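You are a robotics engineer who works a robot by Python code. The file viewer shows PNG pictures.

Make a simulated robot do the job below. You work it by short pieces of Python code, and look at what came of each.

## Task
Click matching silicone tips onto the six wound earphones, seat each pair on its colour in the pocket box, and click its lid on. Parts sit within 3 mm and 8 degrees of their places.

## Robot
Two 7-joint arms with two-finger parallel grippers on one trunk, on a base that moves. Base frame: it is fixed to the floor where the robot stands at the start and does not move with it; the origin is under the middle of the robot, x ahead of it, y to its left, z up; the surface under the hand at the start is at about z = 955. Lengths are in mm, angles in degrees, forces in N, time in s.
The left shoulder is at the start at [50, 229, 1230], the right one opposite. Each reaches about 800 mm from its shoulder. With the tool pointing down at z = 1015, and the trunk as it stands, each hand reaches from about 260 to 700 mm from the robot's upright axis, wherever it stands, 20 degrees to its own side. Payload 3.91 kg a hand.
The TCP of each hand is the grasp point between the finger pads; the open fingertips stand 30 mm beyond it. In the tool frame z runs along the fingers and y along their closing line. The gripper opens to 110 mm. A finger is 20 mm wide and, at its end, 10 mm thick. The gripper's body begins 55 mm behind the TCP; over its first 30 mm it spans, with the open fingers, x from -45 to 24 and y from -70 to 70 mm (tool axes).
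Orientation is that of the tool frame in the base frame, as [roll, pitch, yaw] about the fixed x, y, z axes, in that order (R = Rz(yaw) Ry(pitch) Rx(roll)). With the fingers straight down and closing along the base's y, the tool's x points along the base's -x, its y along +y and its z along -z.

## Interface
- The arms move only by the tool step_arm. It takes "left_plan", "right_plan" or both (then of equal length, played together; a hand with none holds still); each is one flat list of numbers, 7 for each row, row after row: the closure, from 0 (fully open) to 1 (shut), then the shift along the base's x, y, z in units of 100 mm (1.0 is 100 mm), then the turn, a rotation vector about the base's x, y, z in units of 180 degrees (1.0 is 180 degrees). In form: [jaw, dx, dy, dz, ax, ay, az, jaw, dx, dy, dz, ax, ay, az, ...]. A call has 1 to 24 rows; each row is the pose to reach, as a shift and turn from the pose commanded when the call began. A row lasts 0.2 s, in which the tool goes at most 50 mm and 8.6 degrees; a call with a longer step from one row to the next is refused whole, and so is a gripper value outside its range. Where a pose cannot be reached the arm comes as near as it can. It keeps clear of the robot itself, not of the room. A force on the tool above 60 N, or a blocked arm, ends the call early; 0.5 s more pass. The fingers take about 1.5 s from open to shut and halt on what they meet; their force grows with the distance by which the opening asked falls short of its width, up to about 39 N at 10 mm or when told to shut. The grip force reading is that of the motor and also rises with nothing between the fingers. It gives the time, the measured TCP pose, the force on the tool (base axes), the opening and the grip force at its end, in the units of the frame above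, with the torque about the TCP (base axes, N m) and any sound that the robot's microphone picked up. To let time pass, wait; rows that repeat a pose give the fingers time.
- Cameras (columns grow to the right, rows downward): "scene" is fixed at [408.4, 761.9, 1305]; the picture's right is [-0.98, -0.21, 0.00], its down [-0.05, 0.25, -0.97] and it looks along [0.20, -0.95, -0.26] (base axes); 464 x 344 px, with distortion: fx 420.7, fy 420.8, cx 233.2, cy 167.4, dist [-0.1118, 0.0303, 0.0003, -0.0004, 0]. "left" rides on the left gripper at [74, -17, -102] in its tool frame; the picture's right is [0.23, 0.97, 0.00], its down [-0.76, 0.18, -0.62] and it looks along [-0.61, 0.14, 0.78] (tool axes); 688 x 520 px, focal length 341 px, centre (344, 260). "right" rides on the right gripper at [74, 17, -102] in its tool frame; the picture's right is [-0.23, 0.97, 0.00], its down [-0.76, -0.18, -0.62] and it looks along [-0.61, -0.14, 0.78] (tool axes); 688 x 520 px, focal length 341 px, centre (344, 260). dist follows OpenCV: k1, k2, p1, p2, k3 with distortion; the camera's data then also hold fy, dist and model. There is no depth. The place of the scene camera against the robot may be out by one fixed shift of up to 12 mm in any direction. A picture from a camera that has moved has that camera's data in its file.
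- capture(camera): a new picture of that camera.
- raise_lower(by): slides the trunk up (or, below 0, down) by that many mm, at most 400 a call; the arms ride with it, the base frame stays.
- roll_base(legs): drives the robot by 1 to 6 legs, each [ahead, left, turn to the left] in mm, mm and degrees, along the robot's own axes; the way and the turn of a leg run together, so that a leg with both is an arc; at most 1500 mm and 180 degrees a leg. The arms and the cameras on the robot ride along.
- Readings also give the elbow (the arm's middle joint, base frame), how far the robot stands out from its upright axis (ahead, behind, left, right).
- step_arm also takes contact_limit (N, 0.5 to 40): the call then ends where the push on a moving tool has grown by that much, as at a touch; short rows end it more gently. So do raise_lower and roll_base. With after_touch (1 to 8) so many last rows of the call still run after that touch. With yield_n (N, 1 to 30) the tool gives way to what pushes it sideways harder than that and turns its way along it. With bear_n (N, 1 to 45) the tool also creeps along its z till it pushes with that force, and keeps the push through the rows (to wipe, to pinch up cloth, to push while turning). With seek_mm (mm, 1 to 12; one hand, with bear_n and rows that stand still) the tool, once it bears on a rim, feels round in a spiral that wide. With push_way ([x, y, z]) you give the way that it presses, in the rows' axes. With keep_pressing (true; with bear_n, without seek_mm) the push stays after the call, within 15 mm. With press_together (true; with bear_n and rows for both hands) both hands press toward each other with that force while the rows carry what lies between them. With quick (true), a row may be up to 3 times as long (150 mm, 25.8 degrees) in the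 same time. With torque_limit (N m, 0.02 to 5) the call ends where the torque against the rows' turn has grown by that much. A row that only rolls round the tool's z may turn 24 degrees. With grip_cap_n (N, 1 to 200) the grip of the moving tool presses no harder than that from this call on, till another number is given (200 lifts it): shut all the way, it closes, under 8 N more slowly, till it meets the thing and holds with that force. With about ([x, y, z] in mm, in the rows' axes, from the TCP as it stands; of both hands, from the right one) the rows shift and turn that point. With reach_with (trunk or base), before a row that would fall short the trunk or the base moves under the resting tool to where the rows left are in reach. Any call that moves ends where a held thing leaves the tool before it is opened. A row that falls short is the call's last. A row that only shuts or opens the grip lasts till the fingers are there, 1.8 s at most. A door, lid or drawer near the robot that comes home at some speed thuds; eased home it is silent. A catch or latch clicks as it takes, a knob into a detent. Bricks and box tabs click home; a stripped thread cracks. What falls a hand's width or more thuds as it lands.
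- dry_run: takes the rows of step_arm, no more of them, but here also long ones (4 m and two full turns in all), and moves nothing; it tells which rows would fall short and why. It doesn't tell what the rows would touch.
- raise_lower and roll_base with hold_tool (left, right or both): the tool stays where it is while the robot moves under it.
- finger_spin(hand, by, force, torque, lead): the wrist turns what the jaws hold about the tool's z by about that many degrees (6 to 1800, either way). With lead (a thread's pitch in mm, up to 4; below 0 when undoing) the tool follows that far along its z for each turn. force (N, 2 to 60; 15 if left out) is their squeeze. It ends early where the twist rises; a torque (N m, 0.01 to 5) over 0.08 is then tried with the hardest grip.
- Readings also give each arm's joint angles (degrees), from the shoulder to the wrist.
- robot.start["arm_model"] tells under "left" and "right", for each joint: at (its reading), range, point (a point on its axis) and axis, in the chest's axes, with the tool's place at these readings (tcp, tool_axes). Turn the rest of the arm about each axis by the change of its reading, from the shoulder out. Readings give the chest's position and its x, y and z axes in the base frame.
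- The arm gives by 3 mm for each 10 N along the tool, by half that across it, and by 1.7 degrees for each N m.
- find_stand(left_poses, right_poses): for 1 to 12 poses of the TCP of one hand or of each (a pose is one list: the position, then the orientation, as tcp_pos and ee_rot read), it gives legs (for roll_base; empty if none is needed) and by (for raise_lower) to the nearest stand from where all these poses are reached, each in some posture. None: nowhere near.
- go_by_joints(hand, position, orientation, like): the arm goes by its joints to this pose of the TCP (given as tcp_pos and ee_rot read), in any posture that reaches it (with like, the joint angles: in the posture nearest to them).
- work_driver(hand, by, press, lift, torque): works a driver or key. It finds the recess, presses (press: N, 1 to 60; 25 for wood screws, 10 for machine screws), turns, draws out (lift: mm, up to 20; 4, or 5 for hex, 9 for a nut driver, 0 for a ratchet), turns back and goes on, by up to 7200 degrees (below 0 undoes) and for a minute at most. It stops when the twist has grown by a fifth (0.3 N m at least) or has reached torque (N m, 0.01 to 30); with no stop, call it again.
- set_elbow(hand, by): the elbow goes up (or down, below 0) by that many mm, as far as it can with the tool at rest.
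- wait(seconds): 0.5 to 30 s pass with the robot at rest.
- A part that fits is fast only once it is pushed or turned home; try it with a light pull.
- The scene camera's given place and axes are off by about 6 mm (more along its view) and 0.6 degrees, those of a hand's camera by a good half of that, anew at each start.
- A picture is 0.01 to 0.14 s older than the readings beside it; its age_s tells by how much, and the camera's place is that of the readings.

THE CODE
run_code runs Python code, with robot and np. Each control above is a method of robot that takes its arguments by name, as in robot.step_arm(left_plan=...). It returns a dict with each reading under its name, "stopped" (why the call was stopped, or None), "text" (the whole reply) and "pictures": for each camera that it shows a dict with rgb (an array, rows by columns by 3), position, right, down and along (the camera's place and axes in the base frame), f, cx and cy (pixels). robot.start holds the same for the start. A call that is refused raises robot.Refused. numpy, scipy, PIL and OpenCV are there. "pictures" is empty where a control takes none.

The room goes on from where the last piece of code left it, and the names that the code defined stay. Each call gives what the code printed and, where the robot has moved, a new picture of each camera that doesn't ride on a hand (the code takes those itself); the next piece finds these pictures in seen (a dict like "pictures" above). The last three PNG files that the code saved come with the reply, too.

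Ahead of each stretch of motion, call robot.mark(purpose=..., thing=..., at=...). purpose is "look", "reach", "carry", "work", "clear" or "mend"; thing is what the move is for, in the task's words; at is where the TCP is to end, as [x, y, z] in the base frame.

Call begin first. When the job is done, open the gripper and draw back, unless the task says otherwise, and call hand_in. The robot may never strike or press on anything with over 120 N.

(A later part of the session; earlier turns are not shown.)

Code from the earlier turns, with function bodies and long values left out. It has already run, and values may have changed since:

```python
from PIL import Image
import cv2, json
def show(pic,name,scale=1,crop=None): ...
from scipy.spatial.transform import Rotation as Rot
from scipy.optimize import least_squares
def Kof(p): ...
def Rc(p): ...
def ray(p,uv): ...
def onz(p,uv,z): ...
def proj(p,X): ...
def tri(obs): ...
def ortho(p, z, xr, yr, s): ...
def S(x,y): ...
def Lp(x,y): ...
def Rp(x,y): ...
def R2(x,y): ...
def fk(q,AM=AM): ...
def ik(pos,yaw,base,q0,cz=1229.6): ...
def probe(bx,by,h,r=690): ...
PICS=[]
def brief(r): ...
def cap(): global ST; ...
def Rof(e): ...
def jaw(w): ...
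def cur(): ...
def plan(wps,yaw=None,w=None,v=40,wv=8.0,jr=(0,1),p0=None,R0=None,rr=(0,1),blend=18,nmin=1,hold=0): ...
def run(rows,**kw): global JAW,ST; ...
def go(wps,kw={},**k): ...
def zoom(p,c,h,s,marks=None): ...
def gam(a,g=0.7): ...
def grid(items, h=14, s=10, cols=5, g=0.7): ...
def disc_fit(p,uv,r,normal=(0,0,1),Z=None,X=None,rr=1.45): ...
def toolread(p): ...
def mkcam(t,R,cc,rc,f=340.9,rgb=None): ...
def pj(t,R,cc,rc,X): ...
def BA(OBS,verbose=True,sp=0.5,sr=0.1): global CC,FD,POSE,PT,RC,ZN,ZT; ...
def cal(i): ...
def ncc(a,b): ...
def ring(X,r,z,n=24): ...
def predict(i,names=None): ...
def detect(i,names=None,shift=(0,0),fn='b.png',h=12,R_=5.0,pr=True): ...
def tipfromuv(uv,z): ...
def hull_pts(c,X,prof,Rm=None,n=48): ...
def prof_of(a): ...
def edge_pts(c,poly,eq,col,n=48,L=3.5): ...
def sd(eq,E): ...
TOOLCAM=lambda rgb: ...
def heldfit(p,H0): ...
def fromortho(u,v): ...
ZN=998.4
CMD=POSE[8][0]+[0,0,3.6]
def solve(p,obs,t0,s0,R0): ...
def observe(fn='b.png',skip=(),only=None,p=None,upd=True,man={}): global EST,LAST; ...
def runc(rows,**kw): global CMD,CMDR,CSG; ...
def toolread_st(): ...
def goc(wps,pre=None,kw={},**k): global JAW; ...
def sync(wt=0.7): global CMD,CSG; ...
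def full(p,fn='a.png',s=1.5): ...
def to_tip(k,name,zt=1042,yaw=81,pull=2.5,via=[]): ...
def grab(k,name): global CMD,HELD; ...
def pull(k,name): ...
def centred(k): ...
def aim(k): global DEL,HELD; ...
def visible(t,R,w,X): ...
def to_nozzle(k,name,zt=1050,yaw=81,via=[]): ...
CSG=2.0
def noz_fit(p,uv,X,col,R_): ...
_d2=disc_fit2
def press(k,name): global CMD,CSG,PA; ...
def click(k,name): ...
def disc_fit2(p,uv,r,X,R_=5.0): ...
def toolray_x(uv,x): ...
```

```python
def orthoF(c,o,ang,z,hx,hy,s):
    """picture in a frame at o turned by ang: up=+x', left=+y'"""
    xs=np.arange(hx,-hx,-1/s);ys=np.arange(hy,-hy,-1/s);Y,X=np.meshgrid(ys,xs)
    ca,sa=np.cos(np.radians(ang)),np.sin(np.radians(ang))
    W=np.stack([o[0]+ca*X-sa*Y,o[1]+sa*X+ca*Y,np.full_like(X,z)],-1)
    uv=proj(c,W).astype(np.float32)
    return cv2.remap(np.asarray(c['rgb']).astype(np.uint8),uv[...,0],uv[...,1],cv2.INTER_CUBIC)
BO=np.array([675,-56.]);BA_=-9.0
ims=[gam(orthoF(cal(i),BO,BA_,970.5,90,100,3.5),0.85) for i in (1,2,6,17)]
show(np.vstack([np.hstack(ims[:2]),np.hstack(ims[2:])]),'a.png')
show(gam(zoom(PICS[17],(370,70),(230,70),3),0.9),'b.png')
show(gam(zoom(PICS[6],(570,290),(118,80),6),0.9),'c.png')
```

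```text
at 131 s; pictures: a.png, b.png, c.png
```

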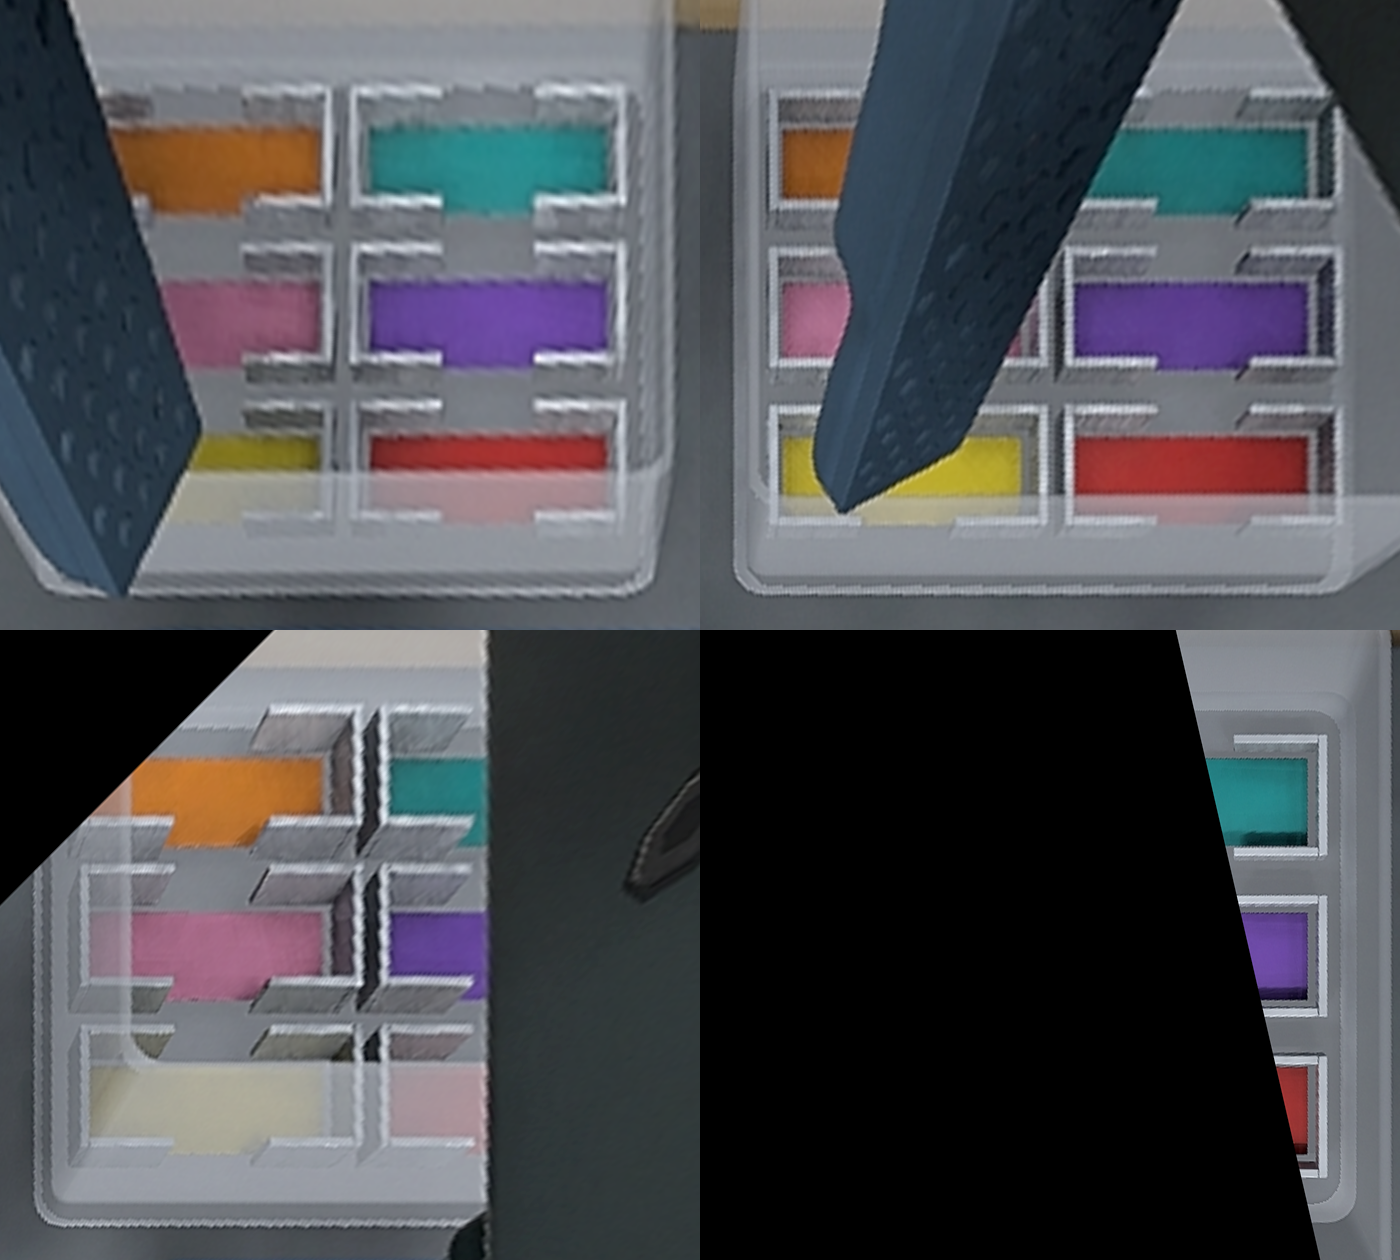

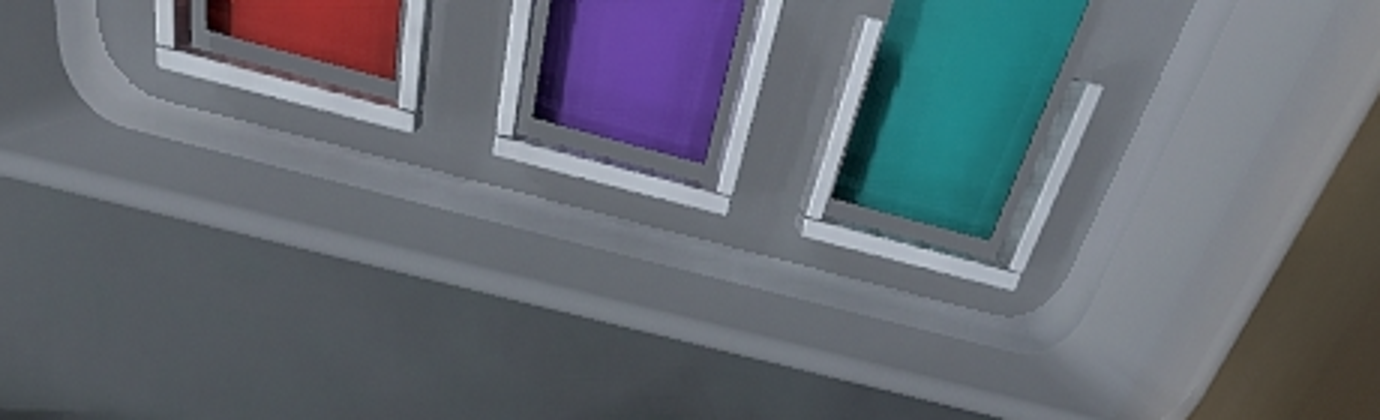

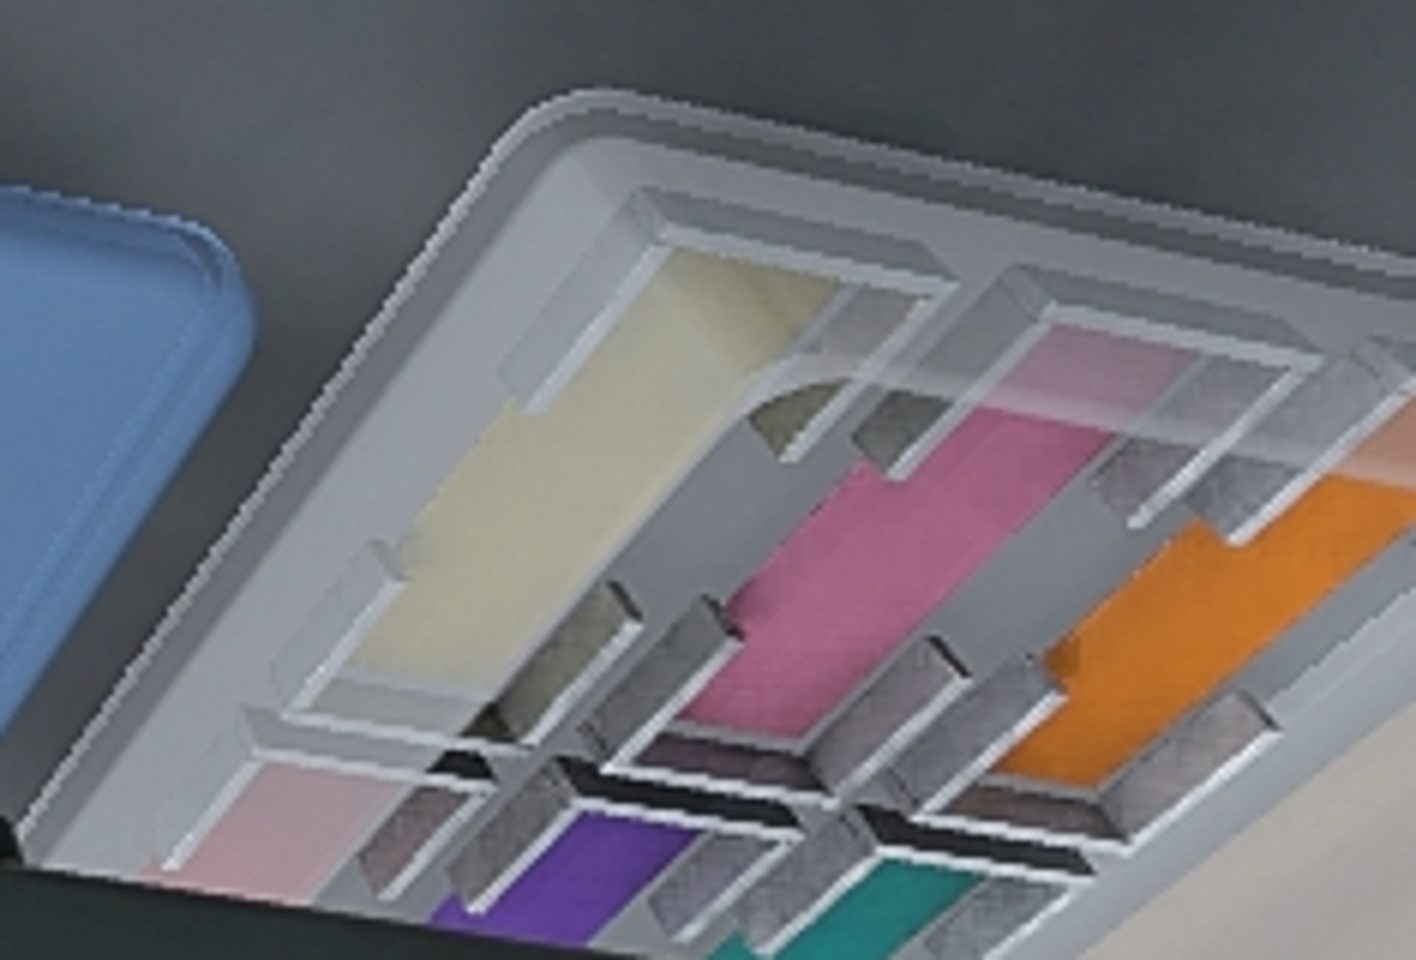

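```python
def gridlines(im,hx,hy,s,step=10):
    im=im.copy()
    for x in np.arange(-(hx//step)*step,hx,step):
        v=int(round((hx-x)*s));cv2.line(im,(0,v),(10,v),(255,255,0),1);cv2.putText(im,str(int(x)),(12,v+4),0,0.35,(255,255,0),1)
    for y in np.arange(-(hy//step)*step,hy,step):
        u=int(round((hy-y)*s));cv2.line(im,(u,0),(u,10),(255,255,0),1);cv2.putText(im,str(int(y)),(u-8,22),0,0.35,(255,255,0),1)
    return im
ims=[gridlines(gam(orthoF(cal(i),BO,BA_,977.0,80,95,3.7),0.85),80,95,3.7) for i in (1,2,6,17)]
show(np.vstack([np.hstack(ims[:2]),np.hstack(ims[2:])]),'a.png')
W0={'red':(PT['nredL']*0+[659.0,115.1,0],87.2-90)}
cen=np.array([658.8,115.1]);ang=np.degrees(np.arctan2(54,2.9))-90
ims=[gridlines(gam(orthoF(cal(i),cen,ang,z,25,45,7.7),0.8),25,45,7.7,5) for i in (32,3,27) for z in (968.5,978.5)]
show(np.vstack([np.hstack(ims[:2]),np.hstack(ims[2:4]),np.hstack(ims[4:])]),'b.png')
```

```text
at 131 s; pictures: a.png, b.png
```

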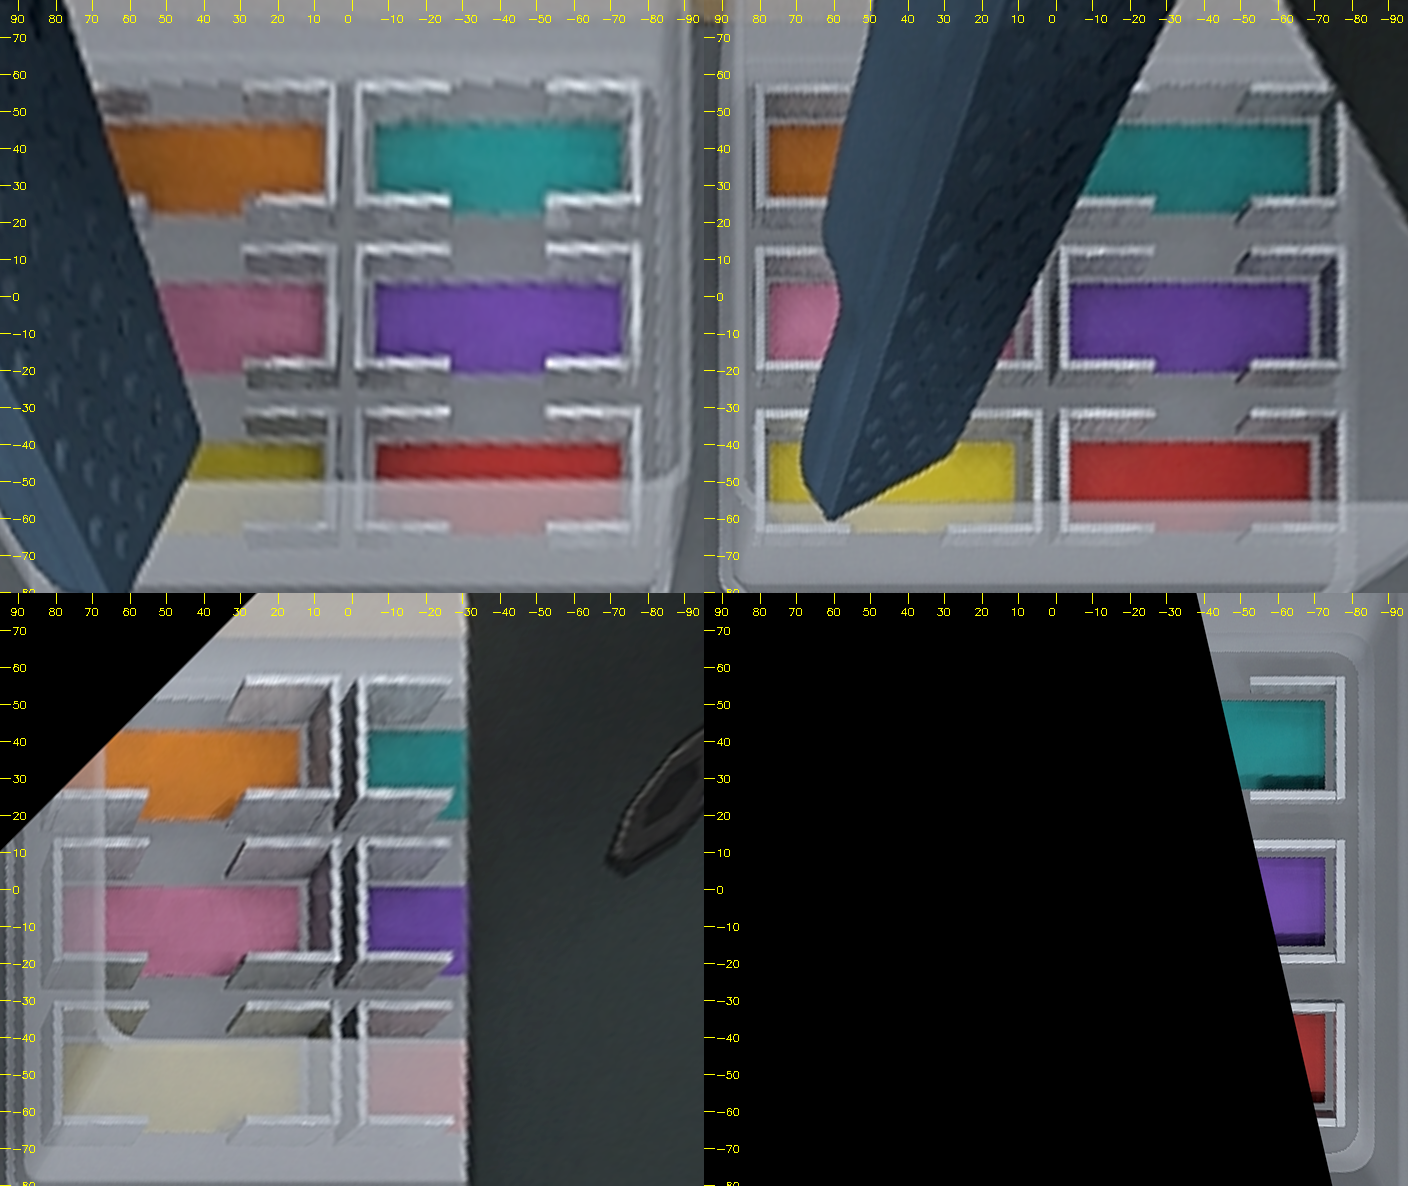

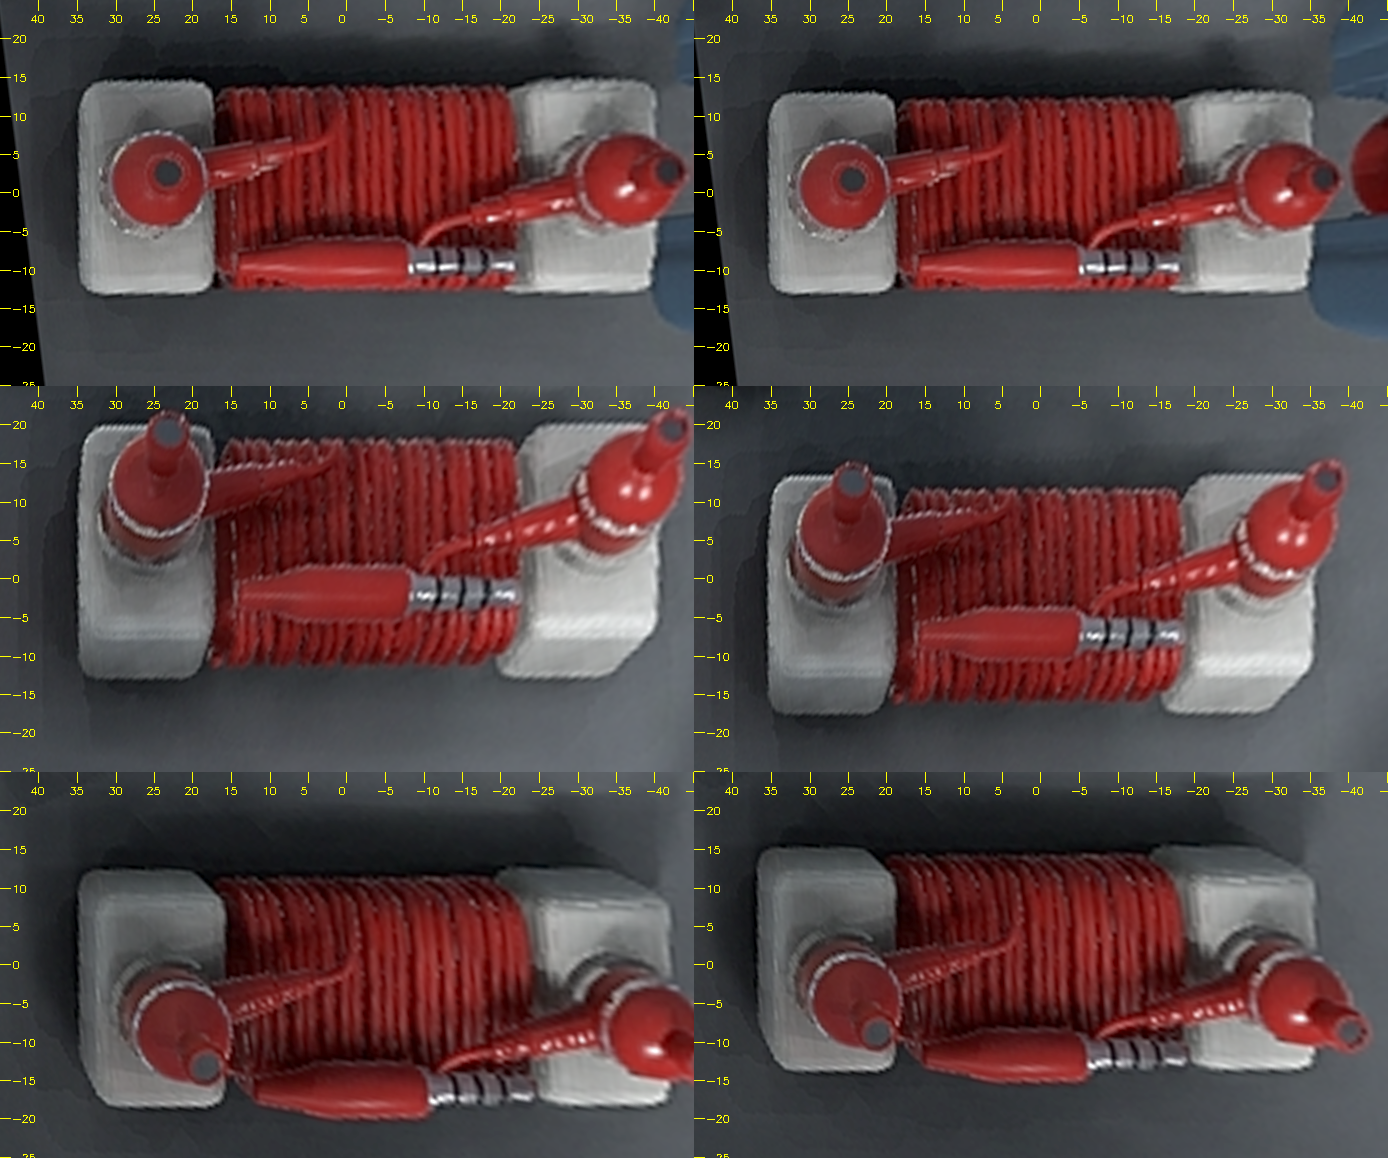

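```python
BO=BO+Rot.from_euler('z',-9,degrees=True).apply([-3.15,1.4,0])[:2];print(BO)
ims=[gridlines(gam(orthoF(cal(i),BO,BA_,1011.0,85,100,3.5),0.85),85,100,3.5) for i in (1,2,6,17)]
show(np.vstack([np.hstack(ims[:2]),np.hstack(ims[2:])]),'a.png')
ims=[gridlines(gam(orthoF(cal(i),BO,BA_,1011.0,85,100,3.5),0.85),85,100,3.5) for i in (3,32,62,27)]
show(np.vstack([np.hstack(ims[:2]),np.hstack(ims[2:])]),'b.png')
```

```text
[672.11 -54.12]
at 131 s; pictures: a.png, b.png
```

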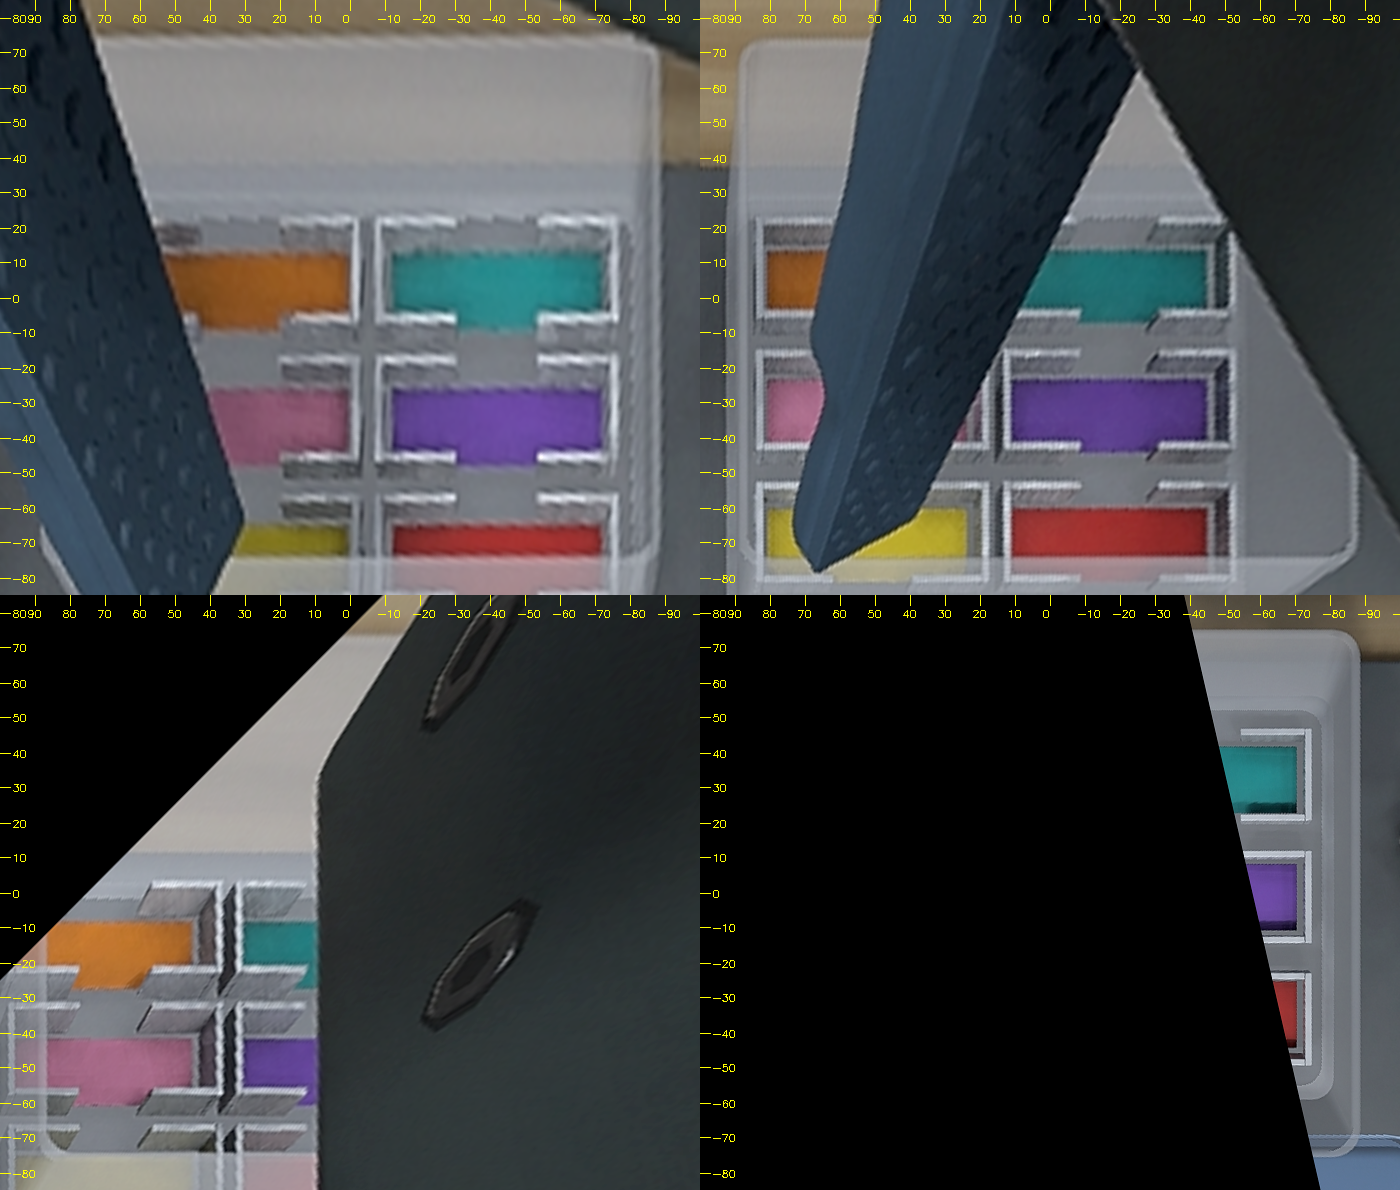

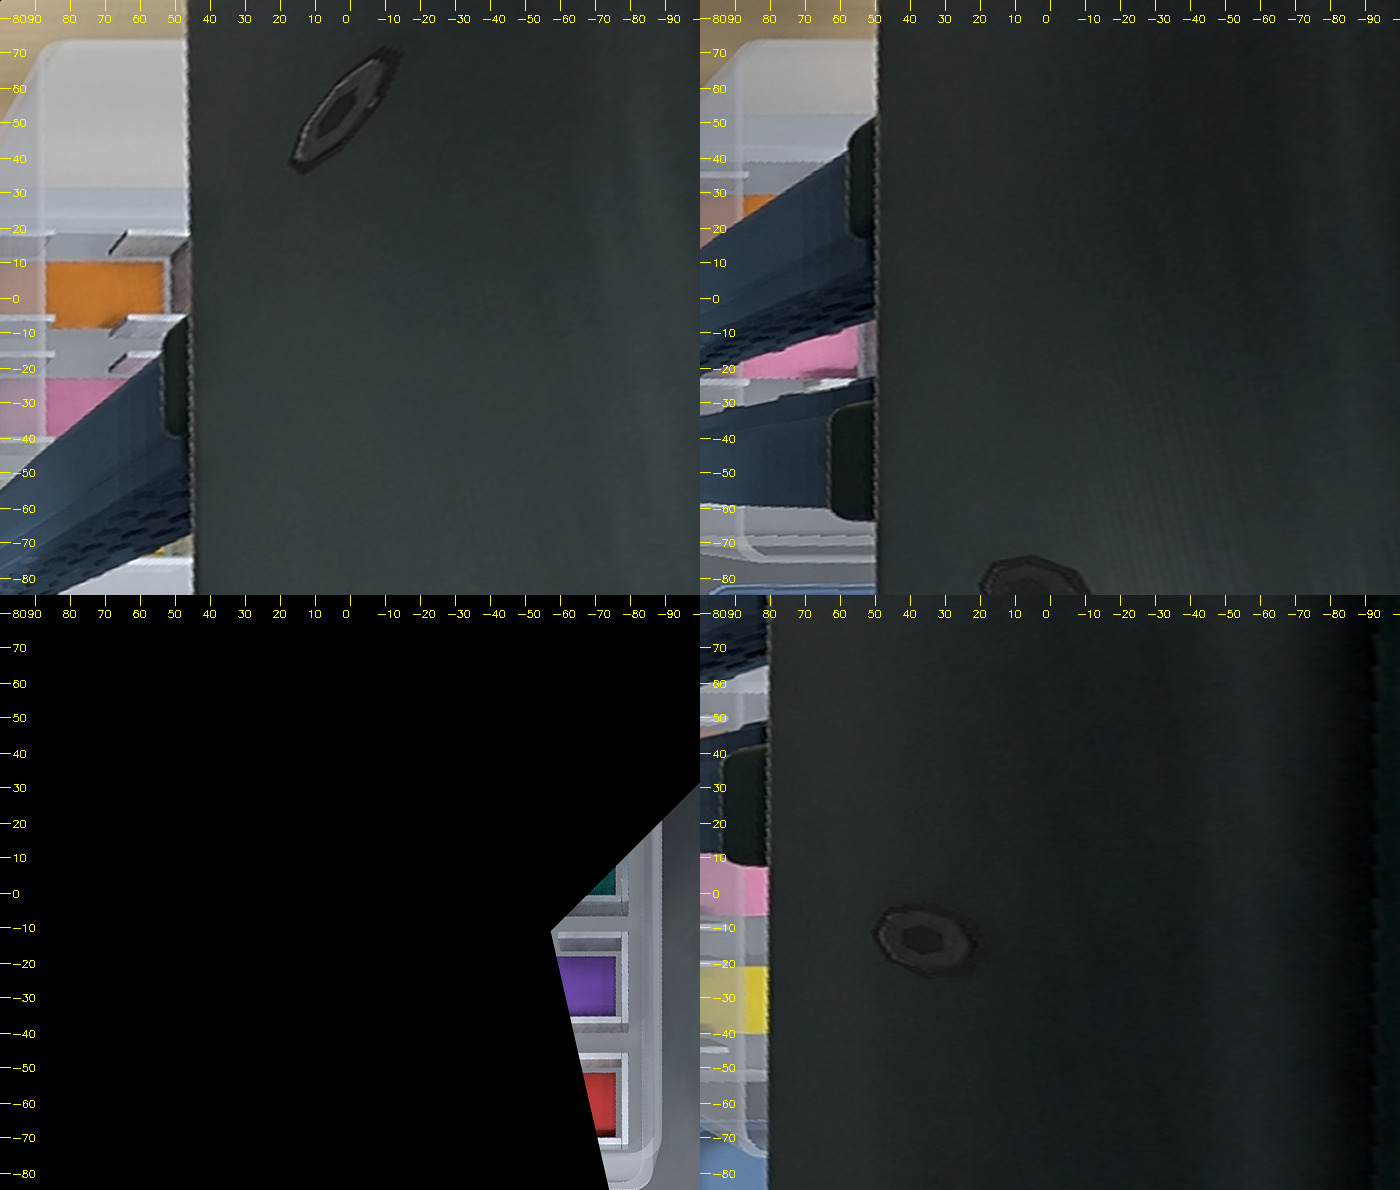

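```python
ZM=ZN+2.0
EAR={'pink':([497.8,128.6],[494.5,74.5]),'red':([659.2,141.9],[657.2,87.5]),'teal':([710.5,158.5],[734.5,110.5]),'yel':([557.8,-185],[555,-238.5]),'or':([668.8,-181.5],[695.3,-229]),'pur':([513.5,249.5],[494.5,200])}
its=[];ob={}
for i,e in [(22,'or'),(62,'or'),(47,'red'),(52,'red'),(42,'red'),(32,'teal'),(37,'teal'),(37,'pink'),(57,'red'),(57,'teal'),(60,'pur'),(60,'red')]:
    c=cal(i)
    for s in (0,1):
        X=np.r_[EAR[e][s],ZM];uv=proj(c,X)
        if i in(32,37) and e=='teal' and s==0: continue
        if i==37 and e=='pink' and s==0: continue
        if not(8<uv[0]<680 and 8<uv[1]<282+uv[0]*0.145): continue
        cc,sc,mk=_d2(c,uv,2.0,X,5)
        its.append((c,cc,f'{i}{e}{s} {sc:.0f}',mk[::4]));ob.setdefault((e,s),[]).append((c,cc))
        print(i,e,s,onz(c,cc,ZM),round(sc))
for k,o in ob.items():
    if len(o)>1: print(k,*tri(o))
show(grid(its,h=12,s=8,cols=7),'a.png')
```

```text
22 or 0 [ 669.49 -181.56 1000.4 ] 56
22 or 1 [ 695.62 -229.19 1000.4 ] 54
62 or 0 [ 668.58 -181.72 1000.4 ] 59
62 or 1 [ 694.61 -229.16 1000.4 ] 52
47 red 0 [ 657.93  141.36 1000.4 ] 67
47 red 1 [ 656.88   87.15 1000.4 ] 74
52 red 0 [ 659.6   141.52 1000.4 ] 58
52 red 1 [ 658.59   87.14 1000.4 ] 54
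42 red 1 [ 658.84   86.91 1000.4 ] 57
32 teal 1 [ 733.94  110.08 1000.4 ] 44
37 teal 1 [ 733.68  109.82 1000.4 ] 69
37 pink 1 [ 492.79   74.01 1000.4 ] 76
57 red 0 [ 659.24  141.83 1000.4 ] 52
57 teal 0 [ 711.06  158.05 1000.4 ] 55
60 pur 0 [ 513.47  249.28 1000.4 ] 34
60 pur 1 [ 492.96  198.14 1000.4 ] 41
('or', 0) [ 668.32 -181.43 1001.23] [array([-1.1, -0.2]), array([0.8, 0.3])]
('or', 1) [ 694.23 -228.68 1001.24] [array([-0.9, -0.3]), array([0.7, 0.3])]
('red', 0) [ 658.41  142.4  1001.32] [array([ 0.3, -0.8]), array([-0.1, -0. ]), array([-0.2,  0.6])]
('red', 1) [ 657.3    88.23 1001.52] [array([0.1, 0.1]), array([-0.2,  0.4]), array([ 0.1, -0.6])]
('teal', 1) [ 733.3   110.41 1001.26] [array([-0.2, -0.1]), array([0.2, 0.1])]
at 131 s; pictures: a.png
```

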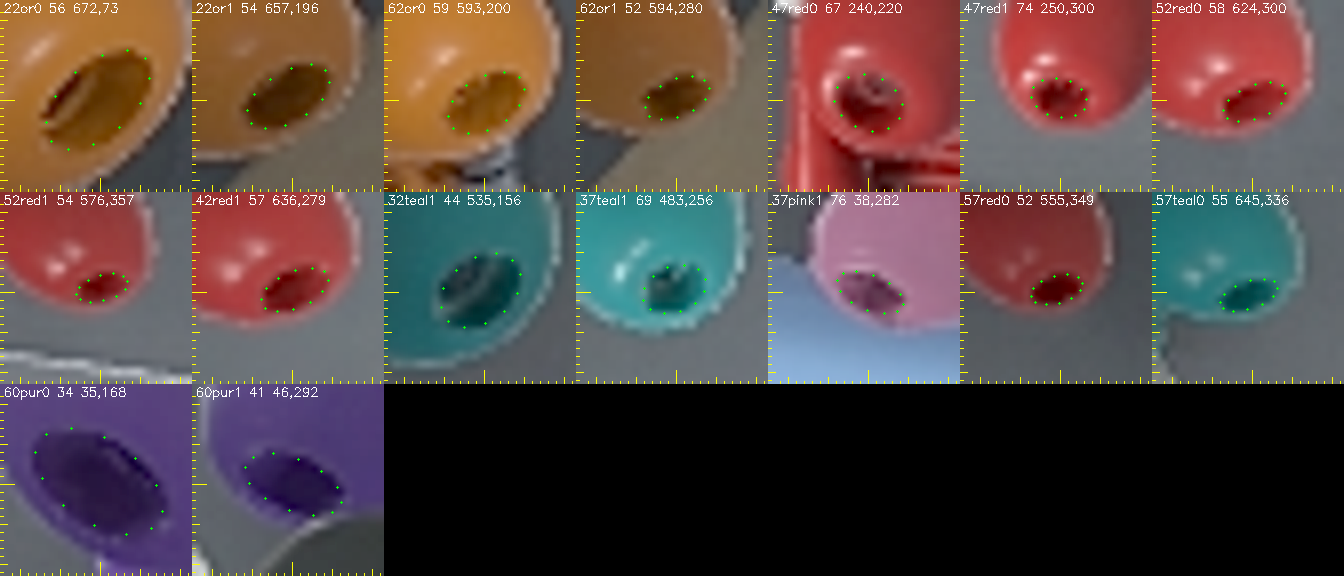

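```python
ZM=1001.3
EAR.update({'or':([668.3,-181.4],[694.2,-228.7]),'red':([658.4,142.3],[657.3,88.2]),'teal':([709.6,158.9],[734.3,110.8]),'pur':([513.8,249.3],[494,199.1]),'pink':([498,128.8],[494.2,74.8])})
def earpose(e):
    a,b=map(np.array,EAR[e]);return (a+b)/2,np.degrees(np.arctan2(*(a-b)[::-1]))
def ear_in_tool(p,g,zs=0.6,R_=10,fn='b.png'):
    """g: guess (x,y,z,theta) of the tips' midpoint in the tool frame"""
    c=TOOLCAM(p['rgb']);g=np.array(g,float)
    def pts(x):
        u=np.array([np.cos(np.radians(x[3])),np.sin(np.radians(x[3])),0]);return np.array([x[:3]+27.02*u,x[:3]-27.02*u])
    uv=[];its=[];sc=[]
    for X in pts(g):
        cc,s,mk=_d2(c,proj(c,X),2.0,X,R_);uv.append(cc);sc.append(round(s));its.append((c,cc,f'{s:.0f}',mk[::4]))
    uv=np.array(uv)
    s=least_squares(lambda x:np.r_[(proj(c,pts(x))-uv).ravel()/0.3,(x[2]-g[2])/zs],g)
    print(' ear in tool',s.x,'res',s.fun,'scores',sc)
    if fn: show(grid(its,h=16,s=8,cols=2),fn)
    return s.x,np.abs(s.fun).max()<2.5 and min(sc)>8
def look_ear(e):
    global EST,LAST,EIT
    p=cap();LAST=p;tr,R=toolread(p);t=0.65*tr+0.35*CMD
    m,a=earpose(e);x=R.inv().apply(np.r_[m,ZM]-t);u=R.inv().apply([np.cos(np.radians(a)),np.sin(np.radians(a)),0])
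    EIT,ok=ear_in_tool(p,np.r_[x,np.degrees(np.arctan2(u[1],u[0]))])
    t[2]=ZM-R.apply(EIT[:3])[2];EST=(t,R);POSE[len(PICS)-1]=EST
    print(' hand',t,'read',tr,'cmd',CMD);full(p);return ok
ZG=1000.3
NAME={'yel':'yellow','or':'orange','pur':'purple','pink':'pink','red':'red','teal':'teal'}
m,a=earpose('yel')
CMD[2]+=0.7
robot.mark(purpose='clear',thing='tip on its earphone',at=list(CMD-[0,0,2.5]))
runc([[1,0,0,-0.012,0,0,0],[1,0,0,-0.025,0,0,0],[jaw(30),0,0,-0.025,0,0,0]])
robot.mark(purpose='reach',thing='yellow earphone',at=[m[0],m[1],ZG])
goc([[m[0],m[1],CMD[2]],[m[0],m[1],ZG+2]],yaw=a,w=40,jr=(0,0.4),v=12,blend=12)
look_ear('yel')
```

```text
t 131.7 stop None | pos [559.4, -185.7, 1023.9] rot [179.9, 0.1, 80.8] F [0.7, -0.4, -1.2] T [0.01, 0.0, -0.03] w 29.6 g 0.0
   > left joints allow a turn about the tool's z of: [160.0, -180.0]
t 133.7 stop None | pos [557.9, -212.7, 1002.2] rot [-179.8, 0.1, 87.0] F [-0.3, -0.6, 0.9] T [0.0, -0.01, -0.04] w 41.0 g 0.0
   > left joints allow a turn about the tool's z of: [170.0, -180.0]
 ear in tool [ 0.29 -0.13  0.82 -0.36] res [-0.    0.01  0.   -0.02 -0.04] scores [80, 68]
 hand [ 556.67 -212.23 1002.12] read [ 556.82 -212.49 1002.07] cmd [ 556.4  -211.75 1002.3 ]
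at 134 s; pictures: scene, b.png, a.png
```

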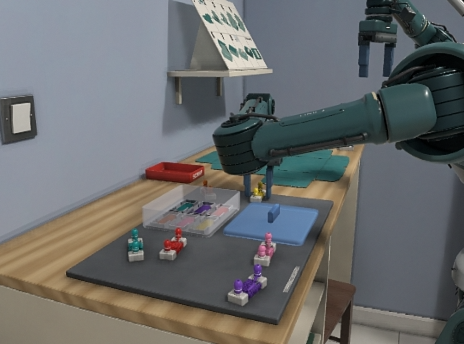

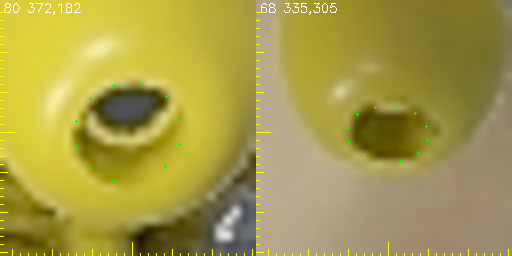

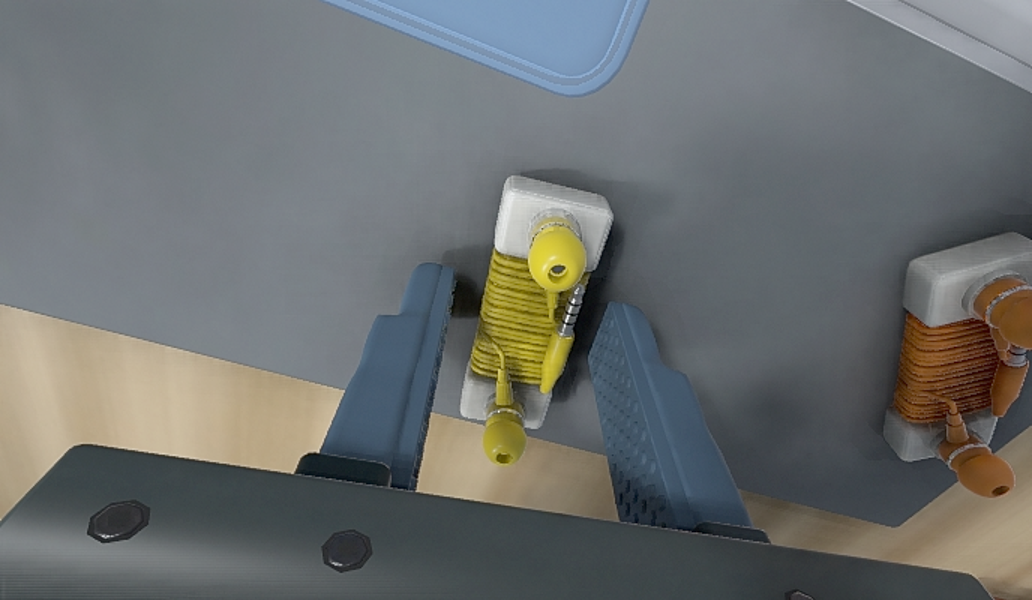

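```python
POCK={'yel':(-44,41),'pink':(0,41),'or':(44,41),'red':(-44,-41),'pur':(0,-41),'teal':(44,-41)}
ZW=977.0
def b2w(q,z,B=None):
    B=(BO[0],BO[1],BA_) if B is None else B
    q=np.array(q,float);ca,sa=np.cos(np.radians(B[2])),np.sin(np.radians(B[2]))
    return np.stack([B[0]+ca*q[...,0]-sa*q[...,1],B[1]+sa*q[...,0]+ca*q[...,1],np.full(q.shape[:-1],z)],-1)
WL=[];WN=[];WK=[]
for e,(px,py) in POCK.items():
    for sx in(1,-1):
        for y in np.r_[np.arange(15,36,1.5),-np.arange(15,36,1.5)]: WL.append((px+sx*15.5,py+y));WN.append((1,0));WK.append(e)
        for x in np.arange(-13,13.1,1.0): WL.append((px+x,py+sx*37.5));WN.append((0,1));WK.append(e)
WL=np.array(WL);WN=np.array(WN,float);WK=np.array(WK)
SEATED=[]
def vis_many(t,R,w,X,held=False):
    x=R.inv().apply(X-t);s=np.linspace(0,1,150)[None,:,None];Q=x[:,None]+(CC-x)[:,None]*s
    th=np.where(Q[...,2]>2,10,14.5)
    bad=(np.abs(Q[...,0])<13)&(Q[...,2]<32)&(np.abs(Q[...,1])>w/2-2)&(np.abs(Q[...,1])<w/2+th+3)
    if held: bad|=((np.abs(Q[...,0])<37)&(np.abs(Q[...,1])<15)&(Q[...,2]>16)&(Q[...,2]<34))|((np.abs(np.abs(Q[...,0])-27)<8)&(np.abs(Q[...,1])<8)&(Q[...,2]>-3)&(Q[...,2]<20))
    Wd=X[:,None]+(t+R.apply(CC)-X)[:,None]*s
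    for e in SEATED:
        d=Wd-b2w(POCK[e],0);ca,sa=np.cos(np.radians(BA_)),np.sin(np.radians(BA_))
        u=ca*d[...,0]+sa*d[...,1];v=-sa*d[...,0]+ca*d[...,1]
        bad|=((np.abs(u)<14)&(np.abs(v)<36)&(d[...,2]<983))|((np.abs(u)<7)&(np.abs(np.abs(v)-27)<7)&(d[...,2]<1005))
    uv=proj(mkcam(t,R,CC,RC),X)
    return ~bad.any(1)&(uv[:,0]>5)&(uv[:,0]<682)&(uv[:,1]>5)&(uv[:,1]<282+uv[:,0]*0.142)&(x[:,2]-CC[2]>10)
def boxfit(p,t,R,held=False,fn=None,fitz=False):
    c=mkcam(t,R,CC,RC,rgb=p['rgb']);ok=vis_many(t,R,p['w'],b2w(WL,ZW),held)
    g=cv2.GaussianBlur(np.asarray(p['rgb']).astype(np.float32).min(2),(0,0),0.7)
    L,Nn=WL[ok],WN[ok]
    def score(x):
        B=(BO[0]+x[0],BO[1]+x[1],BA_+x[2]);z=ZW+(x[3] if len(x)>3 else 0)
        uv=proj(c,b2w(np.stack([L+Nn*o for o in(-1.7,-0.5,0.5,1.7)]),z,B)).astype(np.float32)
        v=cv2.remap(g,uv[...,0],uv[...,1],cv2.INTER_LINEAR)
        d=np.minimum(v[1]-v[0],v[2]-v[3])*0.7+0.15*(v[1]-v[0]+v[2]-v[3])
        return np.clip(d,-5,35).mean()
    G=[(a,b,0) for a in np.arange(-3,3.1,0.4) for b in np.arange(-3,3.1,0.4)]
    x0=np.array(G[int(np.argmax([score(x) for x in G]))],float)
    from scipy.optimize import minimize
    if fitz: x0=np.r_[x0,0]
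    s=minimize(lambda x:-score(x)+(0.5*x[3]**2 if fitz else 0)+0.5*x[2]**2,x0,method='Nelder-Mead',options=dict(initial_simplex=np.vstack([x0,x0+0.3*np.eye(len(x0))]),xatol=0.01,fatol=0.005))
    print(' box shift',s.x,'score',round(-s.fun,1),'n',int(ok.sum()),int(Nn[:,1].sum()))
    B=np.array([BO[0],BO[1],BA_])+s.x[:3];z=ZW+(s.x[3] if fitz else 0)
    if fn:
        a=gam(np.array(Image.fromarray(p['rgb']).resize((1376,1040),Image.BICUBIC)),0.8)[:760].copy()
        for u in proj(c,b2w(L,z,B)): cv2.circle(a,(int(round(u[0]*2+.5)),int(round(u[1]*2+.5))),1,(255,0,0),-1)
        show(a,fn)
    return B,z
for i in (1,2,3,6,17,62): boxfit(PICS[i],*POSE[i],fitz=True)
def grab_ear(e):
    global EIT,CMD,WE
    t,R=EST;d=R.apply(EIT[:3]*[1,1,0]);d[2]=ZG-t[2];CMD=t.copy();dd=d/100;az=-EIT[3]/180
    robot.mark(purpose='reach',thing=NAME[e]+' earphone',at=list(t+d))
    r=runc([[jaw(36),*(dd*0.6),0,0,az*0.6],[jaw(31),*dd,0,0,az],[1,*dd,0,0,az]],grip_cap_n=18)
    p=cap();EIT,ok=ear_in_tool(p,[0,0,ZG-ZM,0],R_=8);WE=r['left_gripper_width']
    return ok and 21<WE<27 and r['left_grasp_force']>10
def to_pocket(e,zt=1062,zh=1018):
    global EST,LAST
    T=b2w(POCK[e],0);yaw=90+BA_+EIT[3];T=T-Rof([180,0,yaw]).apply(EIT[:3]*[1,1,0])
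    robot.mark(purpose='carry',thing=NAME[e]+' earphone into its pocket',at=[T[0],T[1],ZG+2.8])
    goc([[CMD[0],CMD[1],zt],[T[0],T[1],zt],[T[0],T[1],zh]],yaw=yaw,v=40,blend=16,rr=(0.12,0.8))
    aim_pocket(e,cap())
def aim_pocket(e,p):
    global EST,LAST,EIT,DEL,DYAW,BNOW
    LAST=p;tr,R=toolread(p);t=0.65*tr+0.35*CMD
    EIT,ok=ear_in_tool(p,EIT,zs=0.3,R_=6)
    B,z=boxfit(p,t,R,held=True,fn='a.png',fitz=True);BNOW=B
    t[2]+=ZW-z;EST=(t,R);POSE[len(PICS)-1]=EST
    q=np.array(POCK[e],float);q[0]-=0.3*np.sign(q[0])
    mid=t+R.apply(EIT[:3]+[0,0,30]);u=R.apply([np.cos(np.radians(EIT[3])),np.sin(np.radians(EIT[3])),0])
    DEL=b2w(q,0,B)-mid;DEL[2]=(970.3+33.8)-(t+R.apply(EIT[:3]))[2];DYAW=90+B[2]-np.degrees(np.arctan2(u[1],u[0]))
    print(' hand',t,'read-cmd',tr-CMD,'delta',DEL,'dyaw',round(DYAW,2),ok)
if grab_ear('yel'): to_pocket('yel')
```

```text
box shift [ 0.45  0.24 -0.08  0.24] score 18.1 n 495 243
 box shift [-0.2   0.    0.09  0.33] score 26.3 n 382 206
 box shift [ 0.3  -0.59  0.15 -0.06] score 22.3 n 118 54
 box shift [ 0.23 -0.55  0.08  0.06] score 27.1 n 438 216
 box shift [-0.2 -0.2  0.   0. ] score 35.0 n 138 81
 box shift [-1.    0.16 -0.03  0.04] score 31.9 n 105 63
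t 135.1 stop None | pos [558.4, -213.1, 1000.4] rot [-180.0, 0.5, 87.2] F [-0.5, -0.3, -1.0] T [-0.02, 0.0, -0.03] w 24.4 g 15.4
   > left joints allow a turn about the tool's z of: [170.0, -180.0]
 ear in tool [-0.17 -0.23 -1.22 -0.1 ] res [-0.02  0.1   0.03 -0.18 -0.37] scores [86, 76]
t 137.7 stop None | pos [637.2, -6.9, 1019.8] rot [179.8, 0.3, 80.9] F [-0.1, -0.5, -0.2] T [-0.04, 0.0, 0.0] w 24.4 g 15.7
   > left joints allow a turn about the tool's z of: [140.0, -200.0]
 ear in tool [-0.07 -0.2  -1.33 -0.12] res [-0.04  0.19  0.05 -0.35 -0.37] scores [69, 103]
 box shift [ 0.05  0.27  0.03 -0.11] score 27.9 n 254 131
 hand [ 636.49   -7.23 1018.75] read-cmd [ 1.81 -0.95  0.99] delta [ -1.01   0.9  -15.99] dyaw 0.01 True
at 138 s; pictures: scene, b.png, a.png
```

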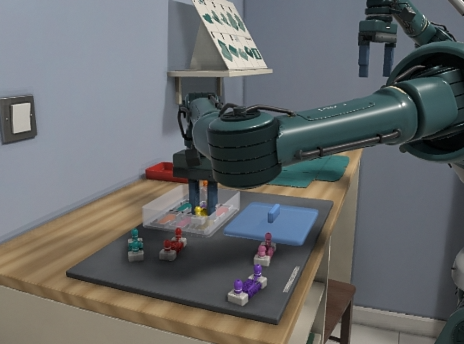

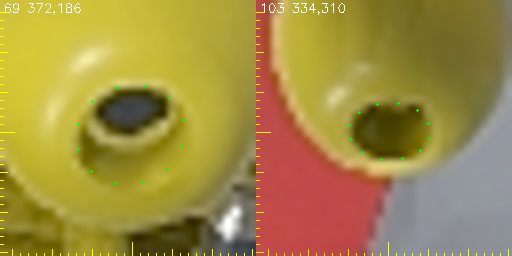

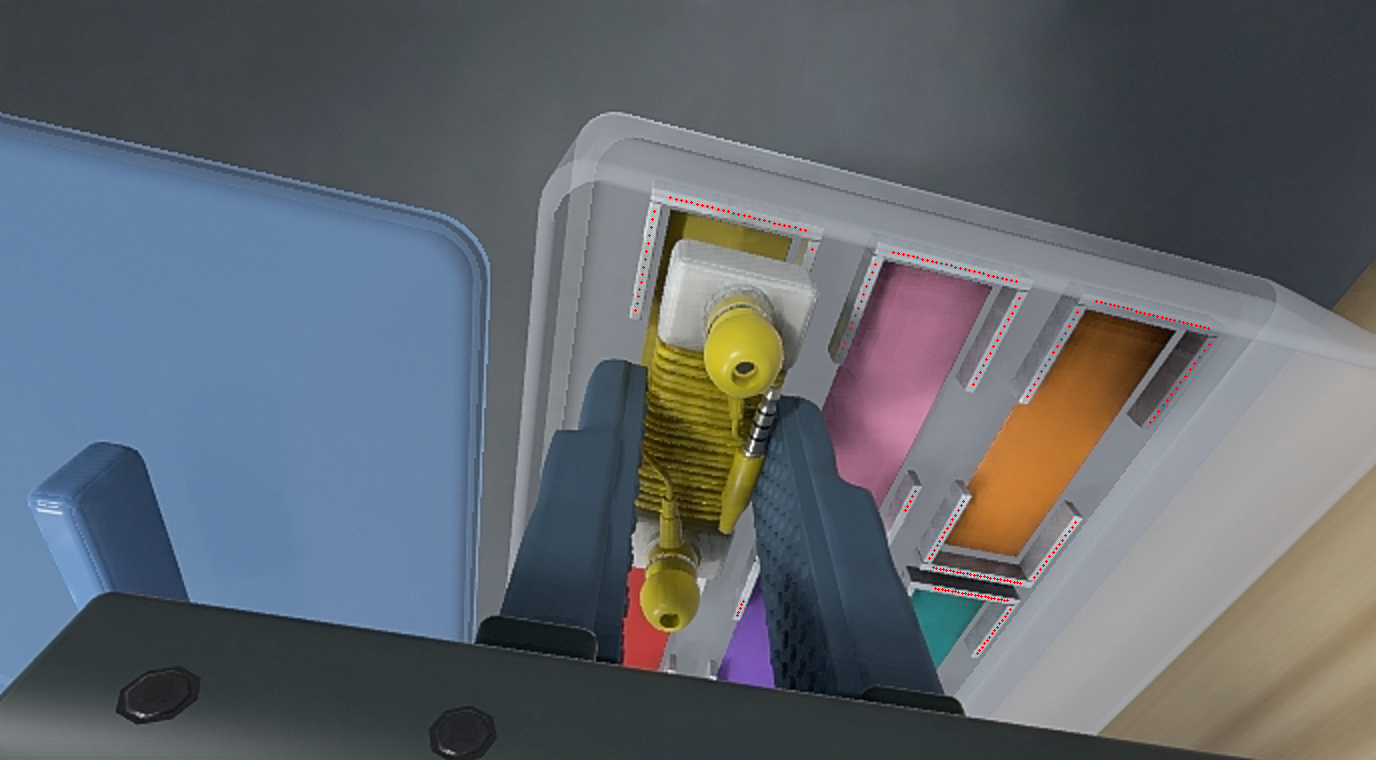

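```python
def seat(e):
    global CMD,CSG,PS
    CMD=EST[0].copy();d=DEL.copy();g=-d[2]
    robot.mark(purpose='carry',thing=NAME[e]+' earphone into its pocket',at=list(CMD+d))
    zs=[2,5,8]+list(np.arange(10,g+6,1.6));fr=[0.5,0.9,1]+[1]*20;xy=CMD[:2]+d[:2];z0=CMD[2]
    r=runc([[1,d[0]*fr[j]/100,d[1]*fr[j]/100,-z/100,0,0,DYAW*fr[j]/180] for j,z in enumerate(zs)],contact_limit=4)
    PS=cap();tr,R=toolread(PS)
    x,ok=ear_in_tool(PS,EIT,zs=0.4,R_=6)
    B,z=boxfit(PS,tr,R,held=True,fn='a.png',fitz=True);t=tr+[0,0,ZW-z];POSE[len(PICS)-1]=(t,R)
    m=t+R.apply(x[:3]);u=R.apply([np.cos(np.radians(x[3])),np.sin(np.radians(x[3])),0])
    q=Rot.from_euler('z',-B[2],degrees=True).apply(m-[B[0],B[1],0])-np.r_[POCK[e],0]
    print(' in pocket: offset',q[:2],'tip tops z',round(m[2],1),'angle',round(np.degrees(np.arctan2(u[1],u[0]))-90-B[2],2),'hand',t)
    CMD=t.copy();CSG=1.0
    return m[2]<1006.3
seat('yel')
```

```text
t 140.2 stop stopped in row 10 (left hand): the force on the tool changed by as much as was asked; the commanded pose now lies on the row's line, as far along as the tool got | pos [637.0, -6.4, 1004.0] rot [179.8, 0.3, 80.9] F [0.8, -0.4, 0.3] T [0.01, 0.0, 0.02] w 24.4 g 15.6
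   > left joints allow a turn about the tool's z of: [140.0, -200.0]
   > stopped in row 10 (left hand): the force on the tool changed by as much as was asked; the commanded pose now lies on the row's line, as far along as the tool got
 ear in tool [-0.02 -0.22 -1.43 -0.11] res [-0.02  0.09  0.03 -0.16 -0.23] scores [63, 78]
 box shift [ 0.03 -0.03 -0.13 -0.29] score 29.3 n 251 131
 in pocket: offset [-0.21  0.42] tip tops z 1005.6 angle 0.16 hand [ 635.3    -6.28 1004.2 ]
at 140 s; pictures: scene, b.png, a.png
```

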